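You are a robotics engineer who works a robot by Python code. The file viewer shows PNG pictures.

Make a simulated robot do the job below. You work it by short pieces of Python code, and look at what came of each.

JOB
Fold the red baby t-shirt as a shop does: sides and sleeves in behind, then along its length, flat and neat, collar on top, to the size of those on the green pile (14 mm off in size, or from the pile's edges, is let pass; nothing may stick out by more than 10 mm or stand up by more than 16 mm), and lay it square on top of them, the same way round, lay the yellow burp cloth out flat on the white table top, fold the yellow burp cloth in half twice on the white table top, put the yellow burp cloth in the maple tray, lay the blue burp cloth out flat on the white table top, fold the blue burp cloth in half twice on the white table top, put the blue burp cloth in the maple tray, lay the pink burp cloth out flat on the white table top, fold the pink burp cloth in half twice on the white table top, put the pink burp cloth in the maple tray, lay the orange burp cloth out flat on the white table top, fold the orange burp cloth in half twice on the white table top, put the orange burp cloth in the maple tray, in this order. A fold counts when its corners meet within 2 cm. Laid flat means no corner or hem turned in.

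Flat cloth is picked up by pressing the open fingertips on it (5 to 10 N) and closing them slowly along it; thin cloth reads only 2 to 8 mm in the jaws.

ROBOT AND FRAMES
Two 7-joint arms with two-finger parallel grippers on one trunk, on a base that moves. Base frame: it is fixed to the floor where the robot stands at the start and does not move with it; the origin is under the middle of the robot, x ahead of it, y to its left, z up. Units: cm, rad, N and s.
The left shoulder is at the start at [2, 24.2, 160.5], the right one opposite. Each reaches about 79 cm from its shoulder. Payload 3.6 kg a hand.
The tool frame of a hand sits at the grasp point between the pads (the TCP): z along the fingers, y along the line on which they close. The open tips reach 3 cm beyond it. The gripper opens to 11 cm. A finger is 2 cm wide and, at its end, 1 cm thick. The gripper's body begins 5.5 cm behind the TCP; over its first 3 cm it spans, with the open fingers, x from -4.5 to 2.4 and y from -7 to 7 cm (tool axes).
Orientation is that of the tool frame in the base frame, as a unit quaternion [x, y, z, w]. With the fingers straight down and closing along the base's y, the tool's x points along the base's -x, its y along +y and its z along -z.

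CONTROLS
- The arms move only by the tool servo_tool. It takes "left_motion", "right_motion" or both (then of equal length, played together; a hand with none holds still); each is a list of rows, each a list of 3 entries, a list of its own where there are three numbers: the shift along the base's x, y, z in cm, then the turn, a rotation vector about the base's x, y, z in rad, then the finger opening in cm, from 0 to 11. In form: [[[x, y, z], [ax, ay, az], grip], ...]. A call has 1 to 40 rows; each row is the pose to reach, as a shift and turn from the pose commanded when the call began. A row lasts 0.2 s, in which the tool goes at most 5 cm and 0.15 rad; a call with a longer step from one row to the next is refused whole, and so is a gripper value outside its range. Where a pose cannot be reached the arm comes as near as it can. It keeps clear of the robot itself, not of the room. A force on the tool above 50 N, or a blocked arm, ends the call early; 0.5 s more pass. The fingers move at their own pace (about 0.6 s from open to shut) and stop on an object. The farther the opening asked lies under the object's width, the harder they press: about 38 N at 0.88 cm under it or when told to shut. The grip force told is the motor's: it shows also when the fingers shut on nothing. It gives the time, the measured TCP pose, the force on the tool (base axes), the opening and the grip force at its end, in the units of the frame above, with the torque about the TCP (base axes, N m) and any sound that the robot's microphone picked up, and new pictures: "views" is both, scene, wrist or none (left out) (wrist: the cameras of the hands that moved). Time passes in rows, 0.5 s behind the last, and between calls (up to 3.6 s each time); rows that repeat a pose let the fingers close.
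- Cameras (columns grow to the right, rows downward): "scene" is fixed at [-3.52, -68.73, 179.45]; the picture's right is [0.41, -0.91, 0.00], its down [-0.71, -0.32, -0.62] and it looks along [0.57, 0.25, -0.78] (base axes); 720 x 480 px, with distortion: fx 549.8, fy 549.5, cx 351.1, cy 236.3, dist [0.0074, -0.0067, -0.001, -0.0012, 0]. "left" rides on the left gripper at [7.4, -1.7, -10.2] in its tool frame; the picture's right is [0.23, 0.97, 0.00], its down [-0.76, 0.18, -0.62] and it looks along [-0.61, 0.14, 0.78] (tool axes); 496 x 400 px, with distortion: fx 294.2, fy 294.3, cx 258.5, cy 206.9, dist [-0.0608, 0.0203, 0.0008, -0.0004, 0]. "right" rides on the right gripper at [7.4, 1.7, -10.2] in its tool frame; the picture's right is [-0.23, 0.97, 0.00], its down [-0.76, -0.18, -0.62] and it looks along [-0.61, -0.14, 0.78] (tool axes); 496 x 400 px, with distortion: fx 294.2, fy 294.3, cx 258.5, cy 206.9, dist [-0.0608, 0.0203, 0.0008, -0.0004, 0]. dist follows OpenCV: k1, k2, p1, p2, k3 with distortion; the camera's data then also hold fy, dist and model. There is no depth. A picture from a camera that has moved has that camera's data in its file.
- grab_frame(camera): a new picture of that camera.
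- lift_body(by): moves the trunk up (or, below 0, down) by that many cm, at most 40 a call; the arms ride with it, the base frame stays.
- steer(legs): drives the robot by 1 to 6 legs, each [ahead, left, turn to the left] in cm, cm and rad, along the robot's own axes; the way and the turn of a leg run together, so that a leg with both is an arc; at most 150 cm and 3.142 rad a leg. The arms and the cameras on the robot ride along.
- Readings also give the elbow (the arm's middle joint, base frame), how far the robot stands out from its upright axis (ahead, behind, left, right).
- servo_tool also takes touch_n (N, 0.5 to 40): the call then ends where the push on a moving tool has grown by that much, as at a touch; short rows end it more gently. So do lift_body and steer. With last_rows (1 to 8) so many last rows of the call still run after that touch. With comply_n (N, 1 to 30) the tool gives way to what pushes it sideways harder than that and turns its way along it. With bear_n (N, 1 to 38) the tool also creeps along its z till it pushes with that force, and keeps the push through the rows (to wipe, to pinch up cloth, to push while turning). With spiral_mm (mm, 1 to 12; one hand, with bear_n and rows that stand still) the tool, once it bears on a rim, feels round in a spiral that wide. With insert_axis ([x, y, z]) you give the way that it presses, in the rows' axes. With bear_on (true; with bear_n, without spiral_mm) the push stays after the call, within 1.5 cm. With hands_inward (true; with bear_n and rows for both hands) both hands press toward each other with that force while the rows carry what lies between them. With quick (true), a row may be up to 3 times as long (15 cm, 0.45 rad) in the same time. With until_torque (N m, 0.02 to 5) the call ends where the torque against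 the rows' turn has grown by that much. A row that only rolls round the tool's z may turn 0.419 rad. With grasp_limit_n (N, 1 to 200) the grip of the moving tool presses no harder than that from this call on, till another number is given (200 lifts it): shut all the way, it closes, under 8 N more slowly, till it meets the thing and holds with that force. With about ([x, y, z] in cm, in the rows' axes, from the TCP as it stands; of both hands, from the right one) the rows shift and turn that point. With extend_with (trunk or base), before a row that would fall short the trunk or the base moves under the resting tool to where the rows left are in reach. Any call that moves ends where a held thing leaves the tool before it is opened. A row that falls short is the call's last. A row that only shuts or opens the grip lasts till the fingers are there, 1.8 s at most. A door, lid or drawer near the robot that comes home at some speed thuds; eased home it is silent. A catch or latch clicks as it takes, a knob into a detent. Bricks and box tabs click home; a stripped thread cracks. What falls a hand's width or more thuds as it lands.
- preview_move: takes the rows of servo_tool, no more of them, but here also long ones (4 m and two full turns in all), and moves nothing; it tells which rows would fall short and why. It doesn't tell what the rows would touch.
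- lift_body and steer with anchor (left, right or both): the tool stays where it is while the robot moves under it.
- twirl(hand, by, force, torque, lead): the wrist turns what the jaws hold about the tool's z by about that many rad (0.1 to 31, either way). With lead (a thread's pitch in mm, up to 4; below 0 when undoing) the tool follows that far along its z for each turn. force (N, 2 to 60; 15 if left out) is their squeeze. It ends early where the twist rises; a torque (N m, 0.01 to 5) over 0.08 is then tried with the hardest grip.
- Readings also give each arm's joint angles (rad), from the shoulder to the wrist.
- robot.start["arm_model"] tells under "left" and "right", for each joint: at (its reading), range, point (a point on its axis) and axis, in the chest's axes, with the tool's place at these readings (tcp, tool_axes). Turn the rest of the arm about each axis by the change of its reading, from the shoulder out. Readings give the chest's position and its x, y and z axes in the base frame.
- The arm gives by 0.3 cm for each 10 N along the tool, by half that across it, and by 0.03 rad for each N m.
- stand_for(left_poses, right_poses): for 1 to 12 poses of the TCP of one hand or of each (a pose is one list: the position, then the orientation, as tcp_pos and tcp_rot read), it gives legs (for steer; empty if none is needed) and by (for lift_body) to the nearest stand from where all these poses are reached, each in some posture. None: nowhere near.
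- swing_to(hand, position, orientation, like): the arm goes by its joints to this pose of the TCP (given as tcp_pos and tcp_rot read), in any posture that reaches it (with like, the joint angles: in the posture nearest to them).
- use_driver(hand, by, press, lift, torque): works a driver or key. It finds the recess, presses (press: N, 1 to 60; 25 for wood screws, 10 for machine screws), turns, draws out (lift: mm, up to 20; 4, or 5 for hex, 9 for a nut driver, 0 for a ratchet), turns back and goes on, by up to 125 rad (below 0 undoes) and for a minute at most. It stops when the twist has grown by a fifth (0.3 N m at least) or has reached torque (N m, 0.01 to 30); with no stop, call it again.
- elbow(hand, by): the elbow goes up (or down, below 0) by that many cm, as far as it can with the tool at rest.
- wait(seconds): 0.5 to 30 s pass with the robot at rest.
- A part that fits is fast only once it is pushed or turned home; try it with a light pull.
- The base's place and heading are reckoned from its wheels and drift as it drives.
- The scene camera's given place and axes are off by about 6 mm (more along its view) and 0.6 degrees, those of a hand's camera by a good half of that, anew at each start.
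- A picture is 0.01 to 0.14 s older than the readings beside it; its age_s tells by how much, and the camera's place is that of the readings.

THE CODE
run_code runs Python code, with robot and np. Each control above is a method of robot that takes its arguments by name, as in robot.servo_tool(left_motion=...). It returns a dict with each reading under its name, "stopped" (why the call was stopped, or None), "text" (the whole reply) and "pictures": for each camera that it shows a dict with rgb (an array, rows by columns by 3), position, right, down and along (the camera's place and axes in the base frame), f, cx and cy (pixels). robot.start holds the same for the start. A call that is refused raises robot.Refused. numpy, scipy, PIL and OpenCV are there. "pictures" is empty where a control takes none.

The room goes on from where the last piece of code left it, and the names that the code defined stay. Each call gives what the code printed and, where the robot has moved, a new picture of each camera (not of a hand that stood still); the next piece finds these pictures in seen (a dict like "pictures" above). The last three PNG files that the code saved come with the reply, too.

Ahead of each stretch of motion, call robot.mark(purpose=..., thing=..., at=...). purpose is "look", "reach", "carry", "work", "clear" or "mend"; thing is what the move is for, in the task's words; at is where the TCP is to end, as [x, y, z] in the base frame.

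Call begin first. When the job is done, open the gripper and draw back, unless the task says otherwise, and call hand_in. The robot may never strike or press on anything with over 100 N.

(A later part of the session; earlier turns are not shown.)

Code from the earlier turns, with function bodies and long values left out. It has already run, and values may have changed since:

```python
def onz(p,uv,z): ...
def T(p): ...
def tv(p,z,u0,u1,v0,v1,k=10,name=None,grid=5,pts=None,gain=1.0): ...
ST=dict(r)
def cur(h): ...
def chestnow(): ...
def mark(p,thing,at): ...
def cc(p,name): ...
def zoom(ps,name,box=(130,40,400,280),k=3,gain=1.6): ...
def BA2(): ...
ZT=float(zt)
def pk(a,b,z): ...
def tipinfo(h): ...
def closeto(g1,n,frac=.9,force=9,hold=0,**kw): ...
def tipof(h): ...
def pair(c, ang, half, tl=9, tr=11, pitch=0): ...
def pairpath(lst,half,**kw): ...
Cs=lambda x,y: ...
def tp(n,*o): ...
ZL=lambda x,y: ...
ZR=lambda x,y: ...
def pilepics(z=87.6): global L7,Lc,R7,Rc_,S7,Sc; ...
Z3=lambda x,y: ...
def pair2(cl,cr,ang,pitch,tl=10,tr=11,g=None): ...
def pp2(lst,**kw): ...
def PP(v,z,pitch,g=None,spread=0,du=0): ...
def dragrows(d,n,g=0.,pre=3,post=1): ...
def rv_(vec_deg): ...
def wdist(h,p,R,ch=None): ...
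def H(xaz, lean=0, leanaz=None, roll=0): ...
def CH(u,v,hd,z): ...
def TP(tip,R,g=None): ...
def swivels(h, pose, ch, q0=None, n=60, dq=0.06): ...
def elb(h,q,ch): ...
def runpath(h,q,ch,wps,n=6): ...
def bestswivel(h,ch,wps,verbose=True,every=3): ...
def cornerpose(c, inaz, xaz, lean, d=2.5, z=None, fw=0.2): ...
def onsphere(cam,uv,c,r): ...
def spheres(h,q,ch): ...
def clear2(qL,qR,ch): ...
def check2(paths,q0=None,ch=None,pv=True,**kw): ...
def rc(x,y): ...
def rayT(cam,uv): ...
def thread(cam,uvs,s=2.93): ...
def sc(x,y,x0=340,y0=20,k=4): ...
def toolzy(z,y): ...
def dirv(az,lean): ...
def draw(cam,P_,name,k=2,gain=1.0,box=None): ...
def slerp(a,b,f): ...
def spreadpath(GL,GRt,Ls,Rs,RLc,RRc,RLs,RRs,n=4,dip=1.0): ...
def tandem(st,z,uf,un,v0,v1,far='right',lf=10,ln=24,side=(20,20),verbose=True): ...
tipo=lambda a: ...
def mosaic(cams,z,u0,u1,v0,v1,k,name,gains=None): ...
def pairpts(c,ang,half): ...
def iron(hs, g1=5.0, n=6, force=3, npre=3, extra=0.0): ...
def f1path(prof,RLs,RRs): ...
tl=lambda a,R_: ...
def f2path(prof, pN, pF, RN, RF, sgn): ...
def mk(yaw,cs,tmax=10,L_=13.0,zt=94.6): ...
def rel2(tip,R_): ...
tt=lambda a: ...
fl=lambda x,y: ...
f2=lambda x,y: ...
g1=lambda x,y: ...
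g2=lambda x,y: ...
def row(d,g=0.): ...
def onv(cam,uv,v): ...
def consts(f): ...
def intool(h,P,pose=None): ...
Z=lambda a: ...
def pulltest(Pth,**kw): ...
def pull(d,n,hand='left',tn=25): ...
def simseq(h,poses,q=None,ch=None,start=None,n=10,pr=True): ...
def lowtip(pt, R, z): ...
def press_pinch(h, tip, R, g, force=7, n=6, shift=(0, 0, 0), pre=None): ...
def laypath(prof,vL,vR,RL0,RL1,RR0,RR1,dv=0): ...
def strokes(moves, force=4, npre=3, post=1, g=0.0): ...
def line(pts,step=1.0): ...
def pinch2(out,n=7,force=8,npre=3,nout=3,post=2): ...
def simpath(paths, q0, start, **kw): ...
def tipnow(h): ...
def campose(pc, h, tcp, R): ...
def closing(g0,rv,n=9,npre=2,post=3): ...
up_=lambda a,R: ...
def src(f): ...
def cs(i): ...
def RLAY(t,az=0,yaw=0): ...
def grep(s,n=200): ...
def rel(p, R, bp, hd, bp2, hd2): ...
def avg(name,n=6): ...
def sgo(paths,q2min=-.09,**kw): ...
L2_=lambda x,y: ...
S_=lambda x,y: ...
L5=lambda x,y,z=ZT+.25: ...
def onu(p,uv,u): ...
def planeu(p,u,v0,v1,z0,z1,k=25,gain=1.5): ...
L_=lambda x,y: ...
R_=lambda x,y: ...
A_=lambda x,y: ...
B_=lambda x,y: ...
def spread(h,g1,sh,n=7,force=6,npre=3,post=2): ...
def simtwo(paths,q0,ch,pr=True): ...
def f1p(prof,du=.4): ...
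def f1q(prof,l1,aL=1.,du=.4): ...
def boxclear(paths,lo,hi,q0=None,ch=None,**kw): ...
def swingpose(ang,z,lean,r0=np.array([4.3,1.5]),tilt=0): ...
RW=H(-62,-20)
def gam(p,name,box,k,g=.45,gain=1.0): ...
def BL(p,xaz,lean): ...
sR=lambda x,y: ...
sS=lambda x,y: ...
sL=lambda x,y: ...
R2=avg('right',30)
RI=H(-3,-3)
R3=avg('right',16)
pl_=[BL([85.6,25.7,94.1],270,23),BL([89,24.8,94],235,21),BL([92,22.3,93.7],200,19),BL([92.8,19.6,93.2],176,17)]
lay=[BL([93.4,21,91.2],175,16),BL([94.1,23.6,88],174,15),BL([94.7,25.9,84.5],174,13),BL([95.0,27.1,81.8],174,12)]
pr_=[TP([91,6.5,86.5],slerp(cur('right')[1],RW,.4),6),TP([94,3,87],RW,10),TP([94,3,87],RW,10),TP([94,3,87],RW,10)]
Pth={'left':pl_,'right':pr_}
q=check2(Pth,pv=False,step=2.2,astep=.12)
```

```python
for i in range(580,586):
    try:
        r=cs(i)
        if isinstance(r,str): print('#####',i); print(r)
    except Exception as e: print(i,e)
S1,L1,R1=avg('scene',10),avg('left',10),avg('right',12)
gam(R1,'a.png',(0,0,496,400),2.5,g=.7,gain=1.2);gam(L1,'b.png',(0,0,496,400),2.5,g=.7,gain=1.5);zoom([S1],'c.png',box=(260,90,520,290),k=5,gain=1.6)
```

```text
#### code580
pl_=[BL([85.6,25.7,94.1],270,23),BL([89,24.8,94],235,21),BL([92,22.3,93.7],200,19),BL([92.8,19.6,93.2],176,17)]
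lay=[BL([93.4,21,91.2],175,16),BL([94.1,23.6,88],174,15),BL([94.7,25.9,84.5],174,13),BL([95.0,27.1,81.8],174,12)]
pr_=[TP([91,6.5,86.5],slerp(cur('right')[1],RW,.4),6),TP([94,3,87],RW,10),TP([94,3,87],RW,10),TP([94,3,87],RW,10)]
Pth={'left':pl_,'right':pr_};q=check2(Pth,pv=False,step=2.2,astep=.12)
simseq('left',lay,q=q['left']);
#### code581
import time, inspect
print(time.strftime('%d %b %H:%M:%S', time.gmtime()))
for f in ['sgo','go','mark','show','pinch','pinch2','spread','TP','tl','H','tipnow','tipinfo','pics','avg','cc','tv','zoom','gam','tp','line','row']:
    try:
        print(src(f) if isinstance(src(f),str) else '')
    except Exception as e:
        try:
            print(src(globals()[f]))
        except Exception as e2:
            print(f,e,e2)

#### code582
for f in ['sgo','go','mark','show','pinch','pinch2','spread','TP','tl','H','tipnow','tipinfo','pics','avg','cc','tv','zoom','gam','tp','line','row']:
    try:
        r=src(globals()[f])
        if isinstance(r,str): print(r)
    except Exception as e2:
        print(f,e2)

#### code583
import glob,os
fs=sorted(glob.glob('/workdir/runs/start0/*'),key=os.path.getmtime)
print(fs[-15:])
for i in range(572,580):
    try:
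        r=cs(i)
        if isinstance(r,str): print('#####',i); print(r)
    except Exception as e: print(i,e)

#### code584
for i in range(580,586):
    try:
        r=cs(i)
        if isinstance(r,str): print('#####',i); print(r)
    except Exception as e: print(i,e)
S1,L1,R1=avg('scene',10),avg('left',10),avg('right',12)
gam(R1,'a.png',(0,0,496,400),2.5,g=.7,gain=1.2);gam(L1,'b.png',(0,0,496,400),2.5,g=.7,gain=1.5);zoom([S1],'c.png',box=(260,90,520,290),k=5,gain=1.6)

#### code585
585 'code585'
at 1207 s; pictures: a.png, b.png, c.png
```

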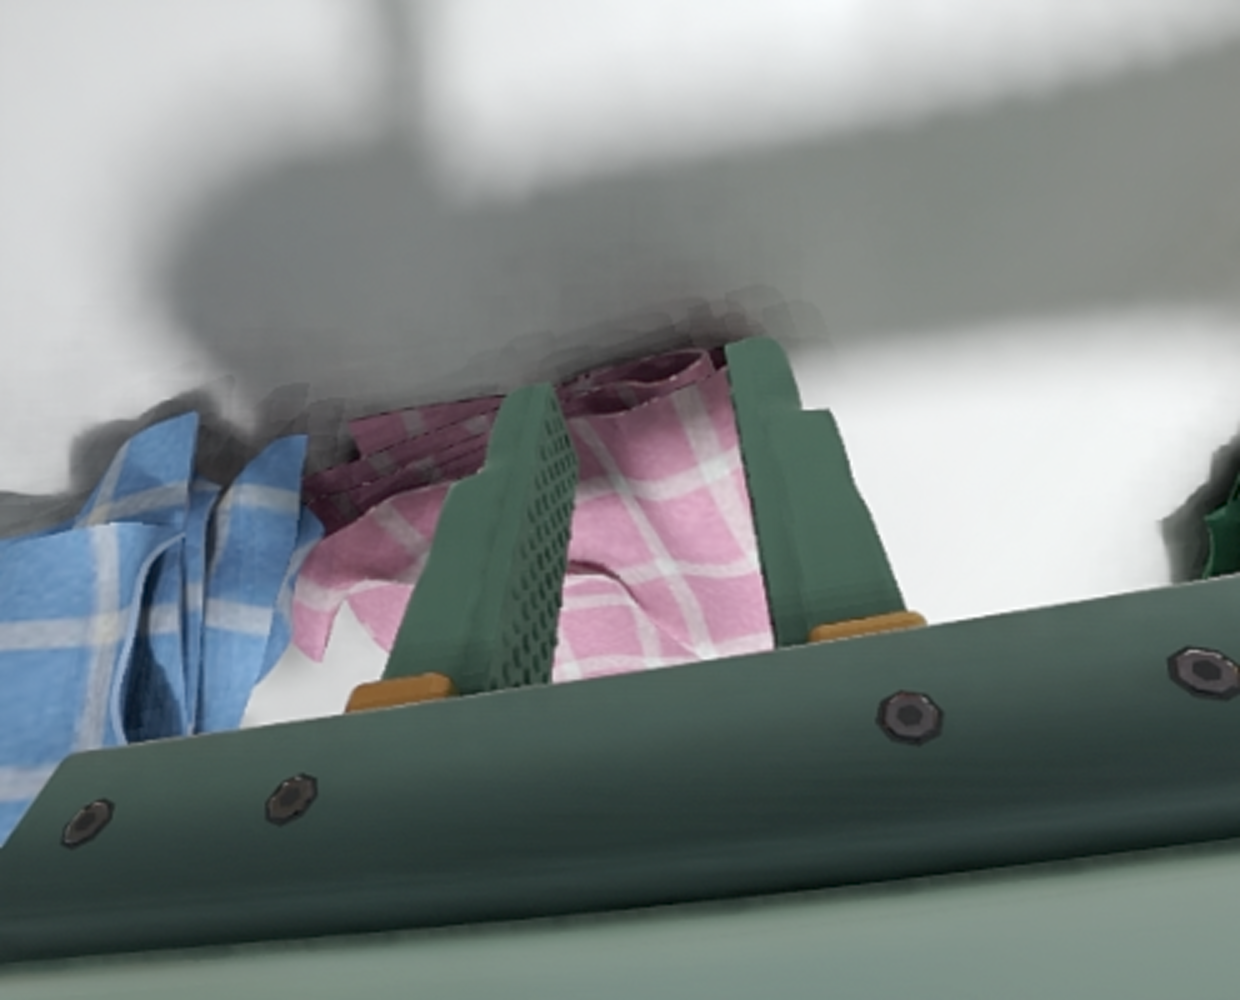

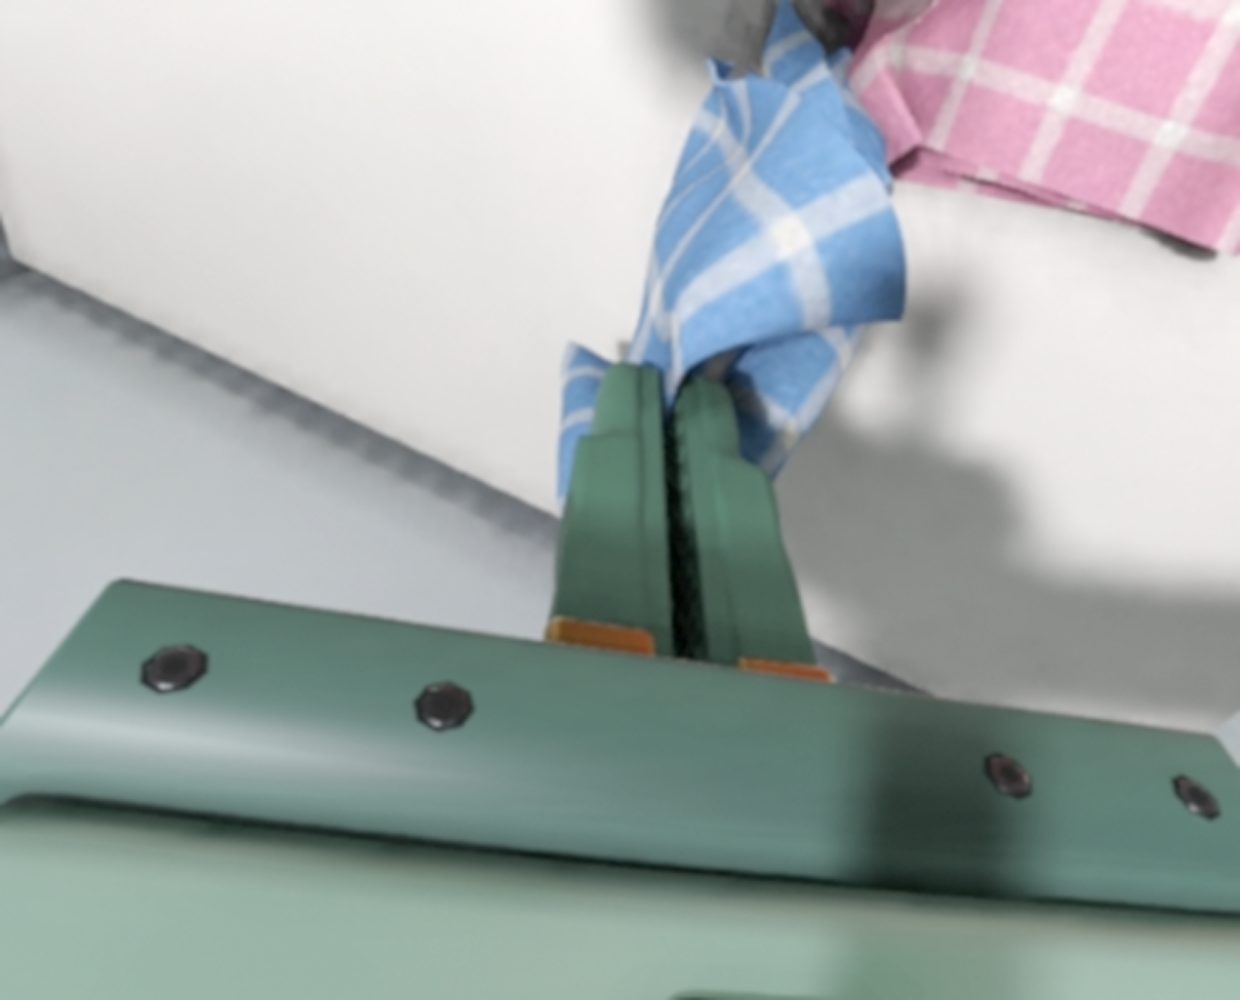

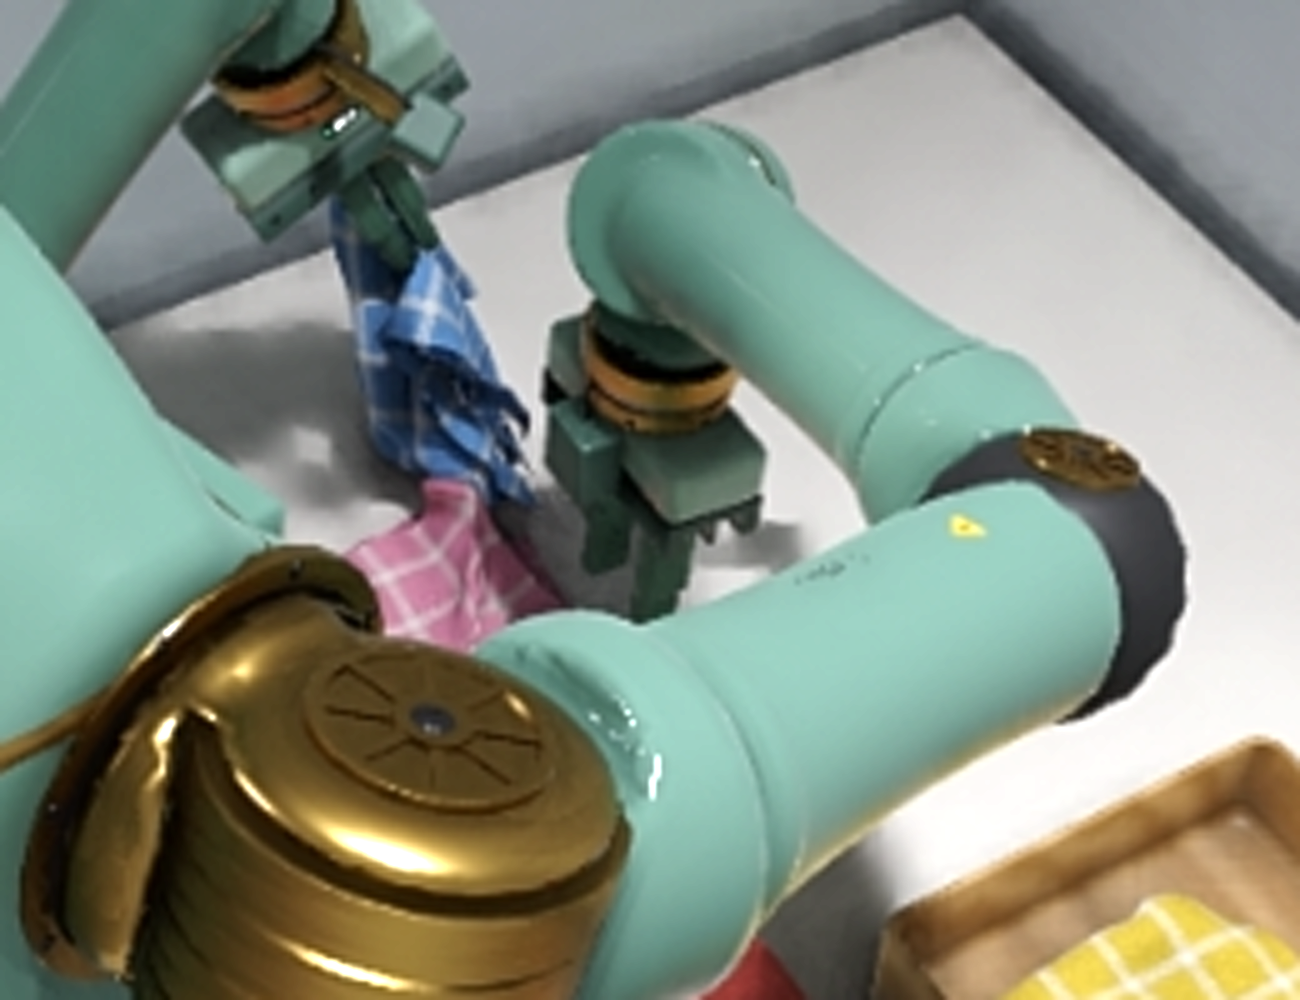

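```python
mark('carry','blue burp cloth',[95.0,27.1,81.8])
r=sgo(Pth,step=2.2,astep=.12,cmin=.5)
S1,L1,R1=avg('scene',10),avg('left',10),avg('right',12);gam(R1,'a.png',(150,90,420,270),5,g=.7,gain=1.2);gam(L1,'b.png',(60,0,460,260),3.5,g=.7,gain=1.6);zoom([S1],'c.png',box=(305,125,405,225),k=11,gain=1.8)
```

```text
t=1211.2 stopped: None
  > stops so far: 4, the hardest at 51 N
  left [91.93 19.64 96.03] z [ 0.29  0.   -0.96] F [-0.22 -0.04 -0.2 ] op 0.3 38.3 elb [ 61.58  29.93 102.7 ] q [ 0.78  0.12 -0.66  1.59  1.21 -2.23  1.14]
  right [94.31  2.09 89.76] z [-0.16  0.3  -0.94] F [-0.4 -0.3  0. ] op 9.94 0.1 elb [ 84.84 -28.75 114.81] q [ 1.27  0.52 -1.53  1.4   1.92 -1.34 -0.56]
at 1211 s; pictures: scene, right, left, a.png, b.png, c.png
```

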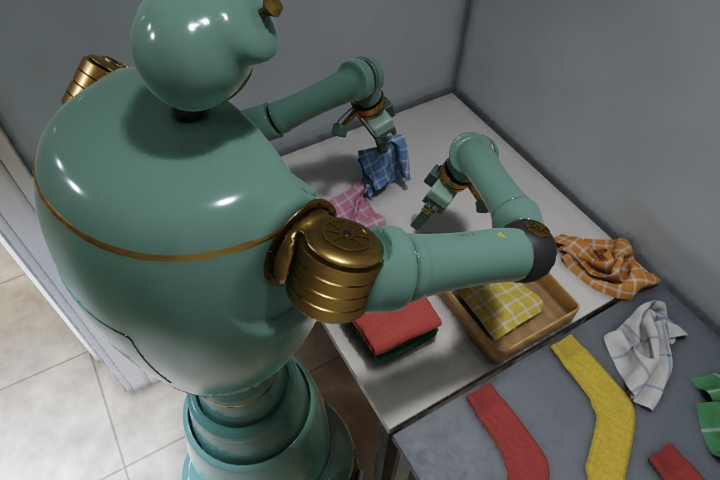

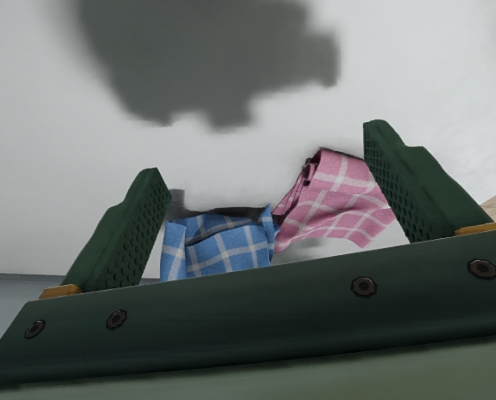

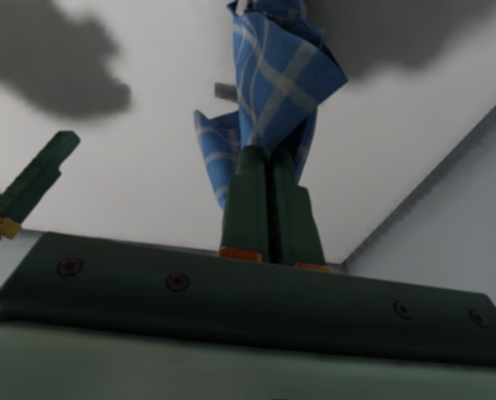

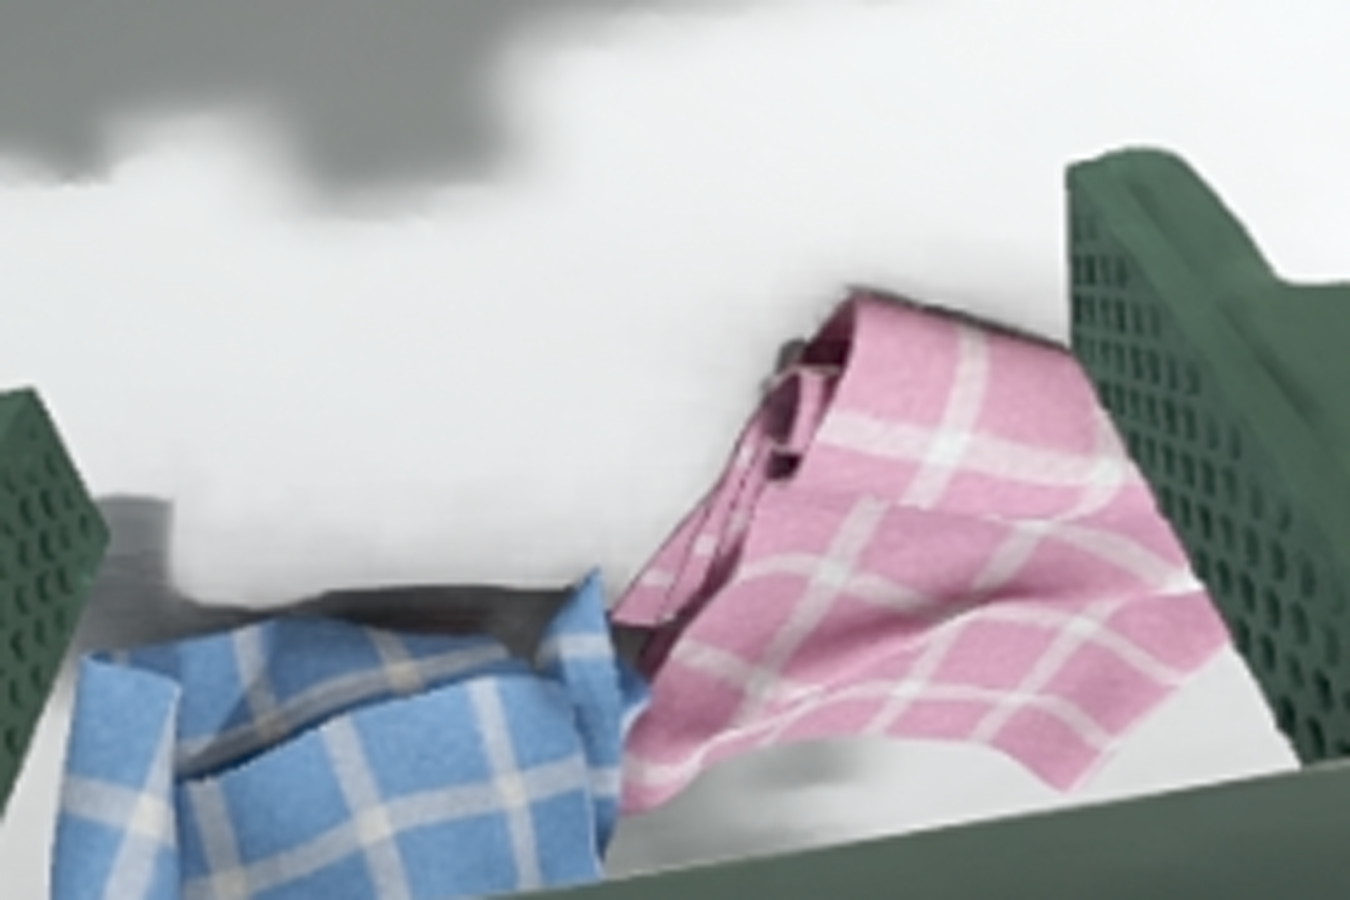

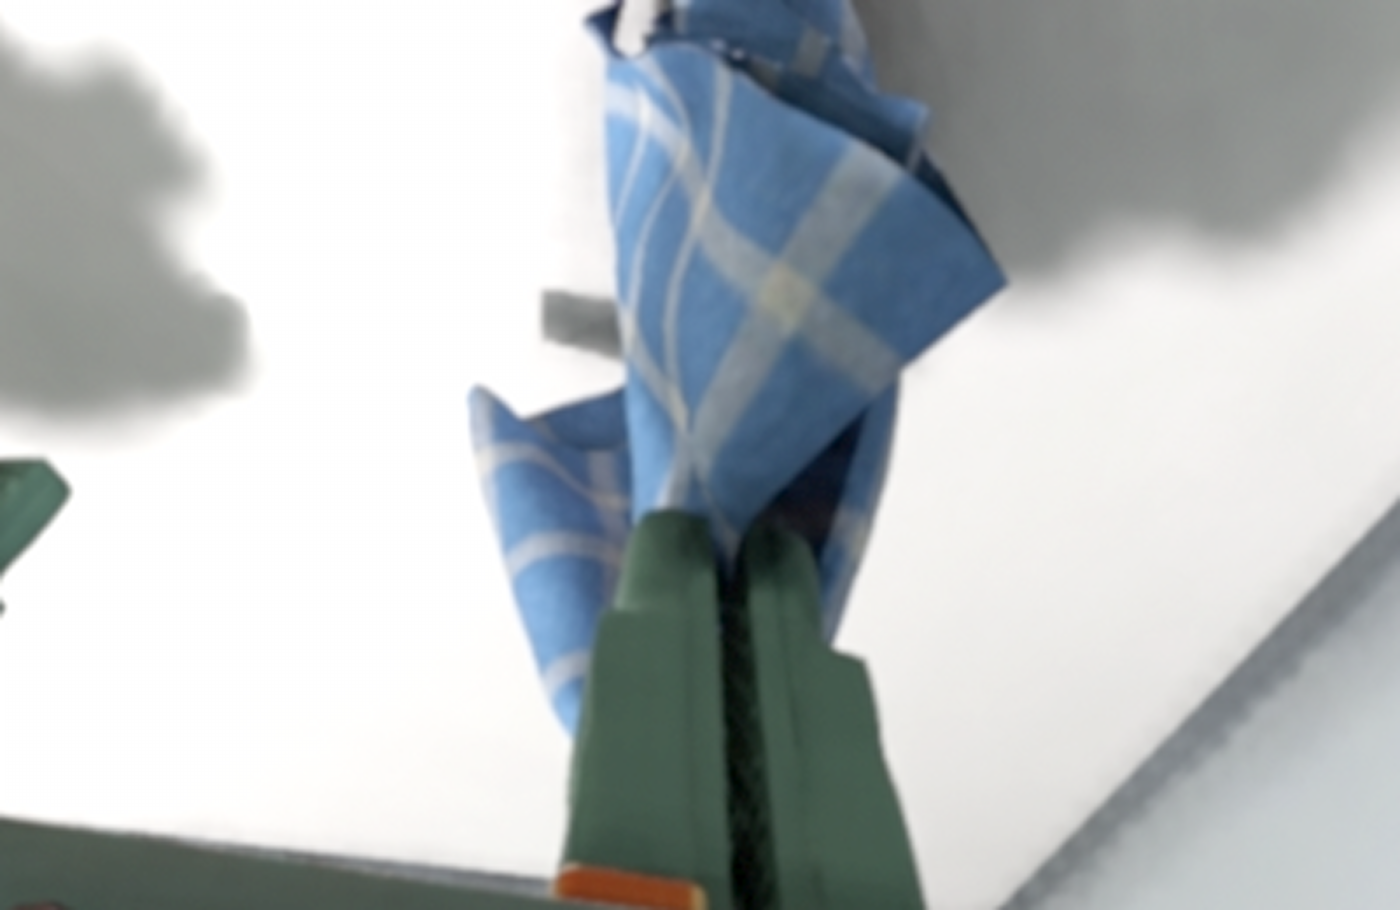

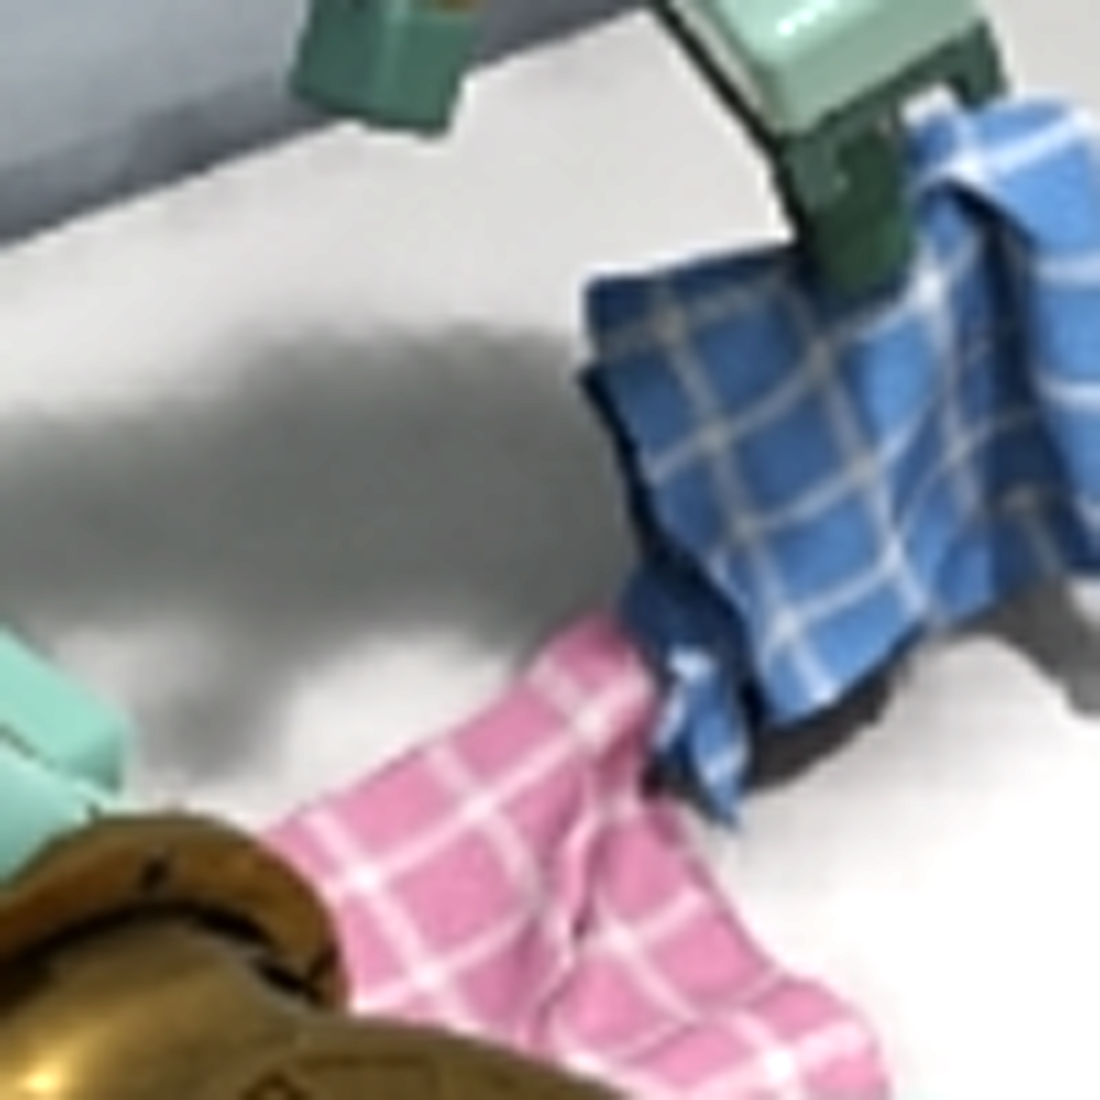

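```python
print(ST['clock'] if 'clock' in ST else None)
print(tipnow('left'),tipnow('right'))
ps,pl,pr=cc(S1,'scene'),cc(L1,'left'),cc(R1,'right')
sR=lambda x,y:(150+x/5,90+y/5);sS=lambda x,y:(305+x/11,125+y/11)
tp('pink tip',(pr,sR(640,812)),(ps,sS(590,612)))
tp('pink last X',(pr,sR(655,772)),(ps,sS(592,722)))
tp('blue corner',(pr,sR(597,568)),(ps,sS(735,828)))
for n,uv,z in[('outer R',sR(612,620),80.15),('nose far',sR(850,292),80.3),('near-left',sR(1067,790),80.5)]: print(n,T(onz(pr,uv,z)).round(1))
print(simseq('left',lay))
```

```text
1211.2
[92.82 19.65 93.16] [93.84  3.   86.94]
pink tip [86.81 20.51 84.02] [0.17, 0.17]
pink last X [86.31 19.3  82.94] [0.55, 0.55]
blue corner [88.43 16.79 79.99] [0.04, 0.04]
outer R [87.6 18.6 80.2]
nose far [87.   7.8 80.3]
near-left [71.6 25.3 80.5]
   l [92.6 21.  94.1] q [ 0.79  0.14 -0.66  1.52  1.18 -2.14  1.04] elb [ 62.  31. 103.] maxv 36.6 marg 0.52 q4min 1.52 err 0.0
   l [93.3 23.6 90.9] q [ 0.79  0.18 -0.66  1.41  1.12 -1.99  0.88] elb [ 61.  32. 103.] maxv 37.6 marg 0.55 q4min 1.41 err 0.0
   l [94.  25.9 87.4] q [ 0.8   0.18 -0.67  1.25  1.07 -1.85  0.74] elb [ 62.  32. 103.] maxv 37.9 marg 0.58 q4min 1.25 err 0.0
   l [94.4 27.1 84.7] q [ 0.81  0.18 -0.68  1.13  1.03 -1.73  0.64] elb [ 62.  32. 104.] maxv 37.9 marg 0.58 q4min 1.13 err 0.0
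[array([ 0.79,  0.14, -0.66,  1.52,  1.18, -2.14,  1.04]), array([ 0.79,  0.18, -0.66,  1.41,  1.12, -1.99,  0.88]), array([ 0.8 ,  0.18, -0.67,  1.25,  1.07, -1.85,  0.74]), array([ 0.81,  0.18, -0.68,  1.13,  1.03, -1.73,  0.64])]
at 1211 s; pictures: none, as the robot has not moved
```

```python
mark('carry','blue burp cloth',[95.0,27.1,81.8])
r=sgo({'left':lay[:3]+[BL([95.0,26.9,82.0],174,12)]},step=1.8,cmin=.3)
S1,L1,R1=avg('scene',10),avg('left',10),avg('right',12);gam(R1,'a.png',(170,120,400,270),6,g=.7,gain=1.2);gam(L1,'b.png',(60,0,460,260),3.5,g=.7,gain=1.6);zoom([S1],'c.png',box=(315,135,415,235),k=11,gain=1.8)
```

```text
t=1213.8 stopped: None
  > stops so far: 4, the hardest at 51 N
  left [94.5  26.81 84.94] z [ 0.2  -0.   -0.98] F [ 0.04  0.28 -0.9 ] op 0.3 37.8 elb [ 62.01  31.49 103.87] q [ 0.82  0.16 -0.68  1.12  1.03 -1.74  0.65]
  right [94.32  2.09 89.76] z [-0.16  0.3  -0.94] F [-0.48  0.14  0.  ] op 9.94 0.2 elb [ 84.84 -28.75 114.81] q [ 1.27  0.52 -1.53  1.4   1.92 -1.34 -0.56]
at 1214 s; pictures: scene, left, a.png, b.png, c.png
```

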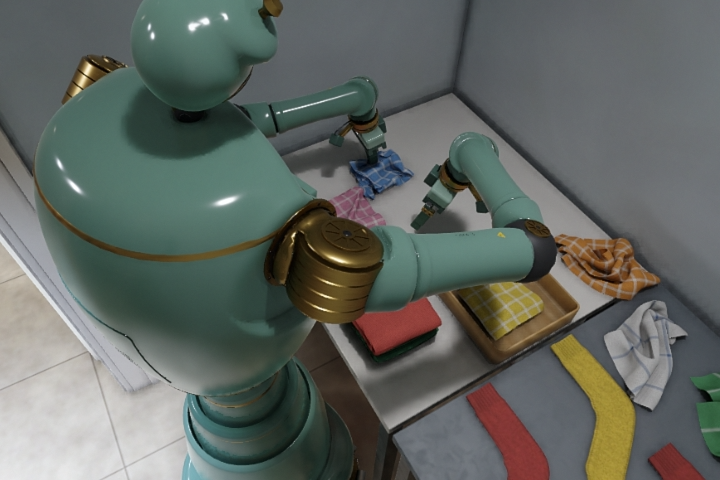

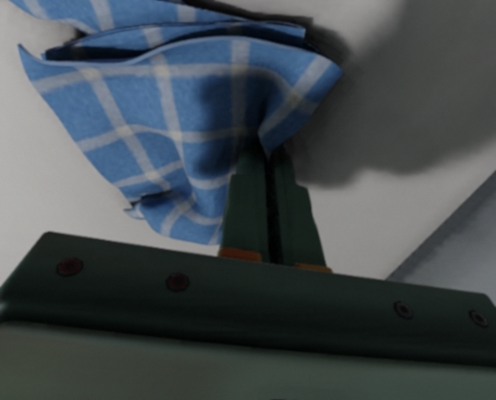

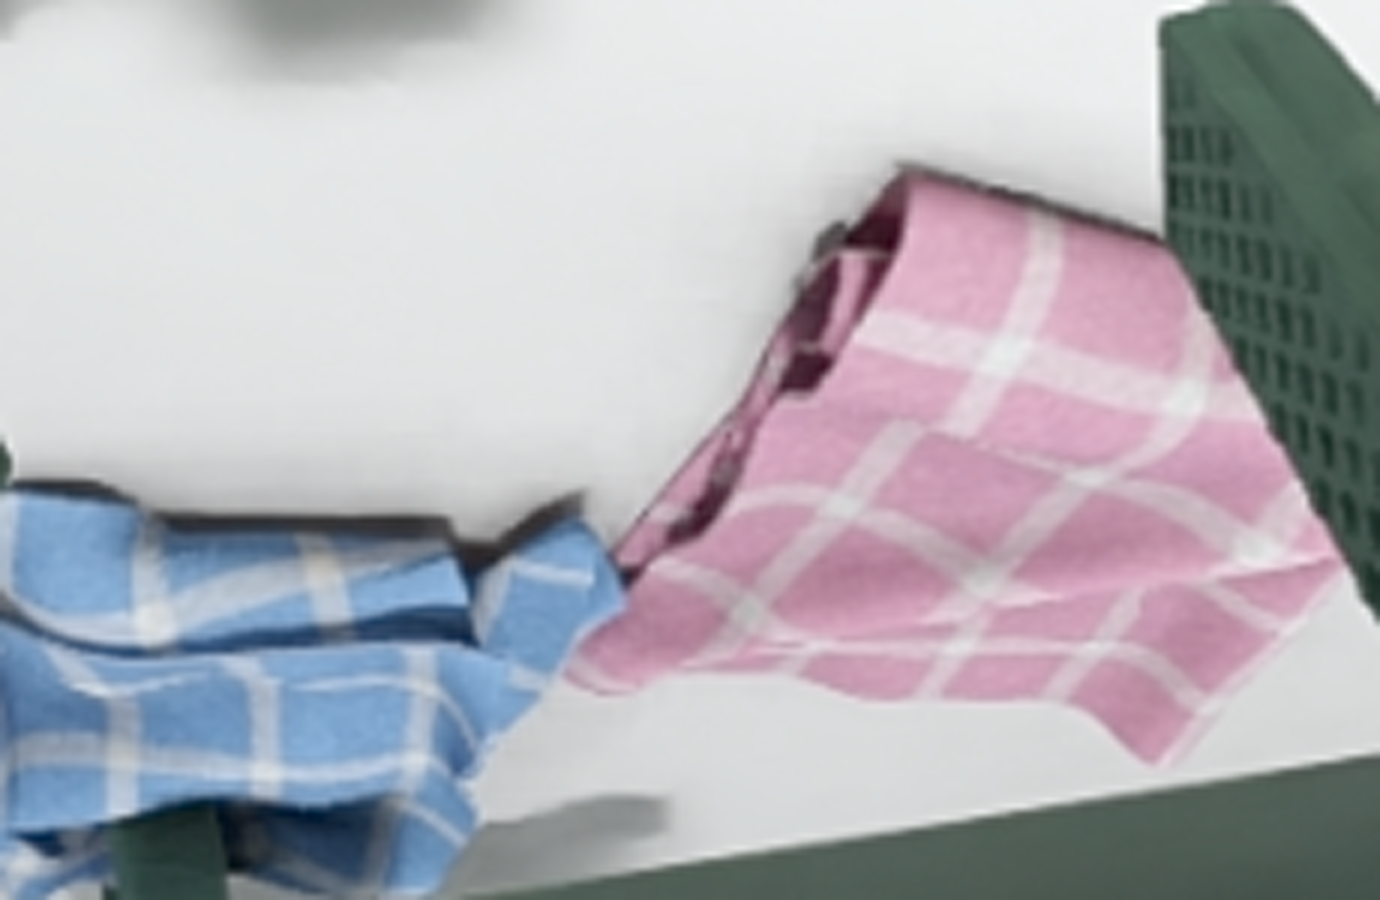

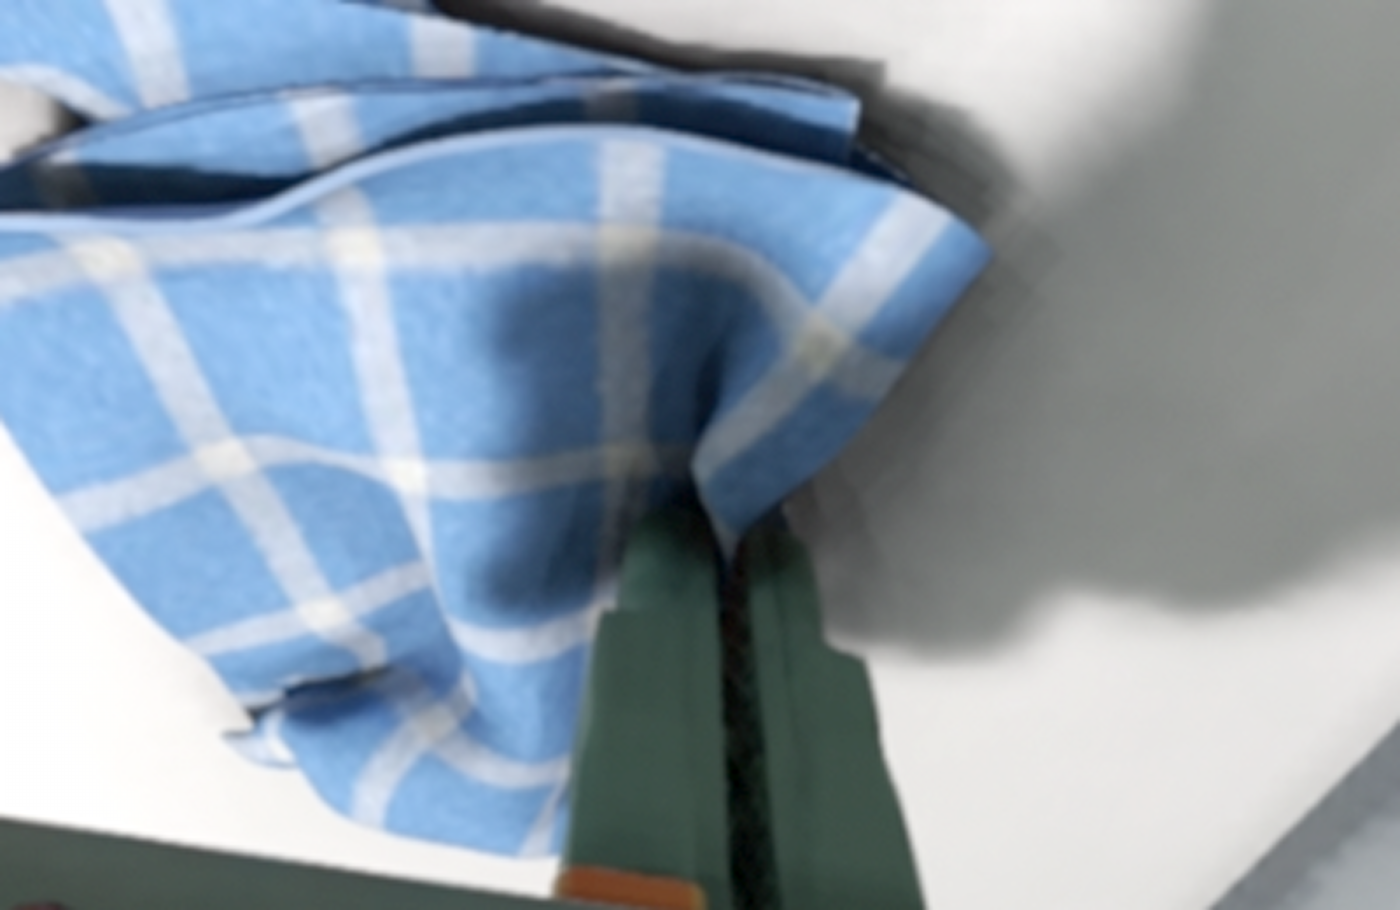

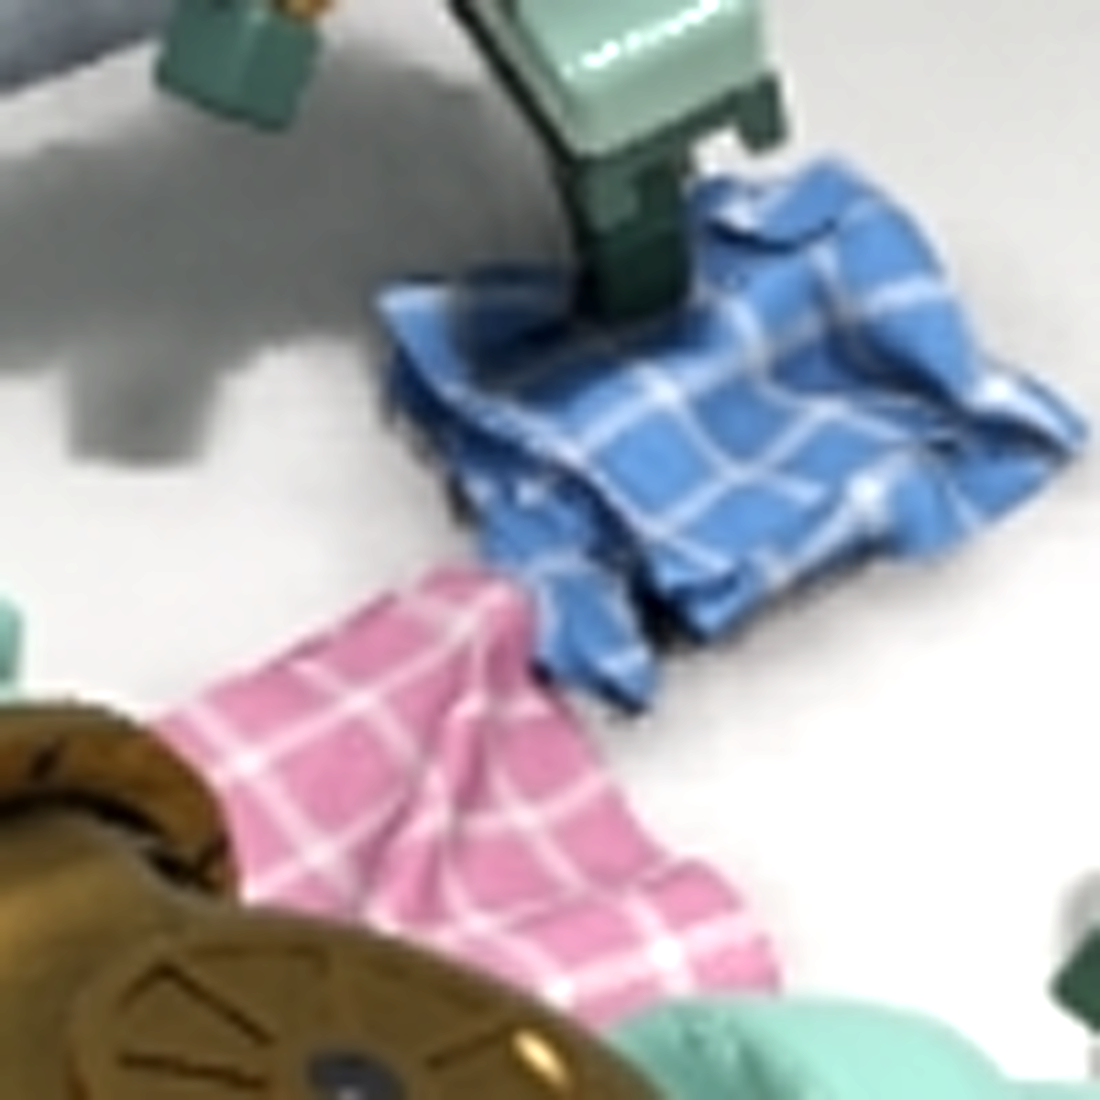

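```python
mark('clear','blue burp cloth',[85,24,86])
p0=tipnow('left');R0=cur('left')[1]
RP=tl(8,H(180,0))
Pth={'left':[TP(p0+[0,0,.1],R0,2.2),TP(p0+[-.3,.2,3],R0,2.6),TP([90,25.5,87.5],slerp(R0,RP,.5),3),TP([85.6,24.4,85.5],RP,3)]}
check2(Pth,pv=False,step=2.5)
r=sgo(Pth,step=2.5,cmin=.3)
S1,L1,R1=avg('scene',10),avg('left',12),avg('right',12);gam(R1,'a.png',(200,130,380,260),7,g=.7,gain=1.2);gam(L1,'b.png',(60,0,400,260),4,g=.7,gain=1.6);zoom([S1],'c.png',box=(315,135,415,235),k=10,gain=1.8)
```

```text
left q_end [ 0.6   0.27 -0.62  1.66  1.27 -2.23  1.15] elb [ 55.9  33.1 100. ] | arm max v 39.1, elbow min z 100.0, q2min 0.17 q4min 1.13 q6 -2.24..-1.75 err 0.0
  clearance 13.4 (13, 13) row 4
t=1216.6 stopped: None
  > stops so far: 4, the hardest at 51 N
  left [85.14 24.45 88.43] z [ 0.15 -0.   -0.99] F [0.12 0.34 0.5 ] op 2.98 0.1 elb [55.63 33.5  99.89] q [ 0.6   0.28 -0.62  1.67  1.26 -2.22  1.14]
  right [94.32  2.09 89.76] z [-0.16  0.3  -0.94] F [ 0.18  0.26 -0.1 ] op 9.94 0.1 elb [ 84.84 -28.75 114.81] q [ 1.27  0.52 -1.53  1.4   1.92 -1.34 -0.56]
at 1217 s; pictures: scene, left, a.png, b.png, c.png
```

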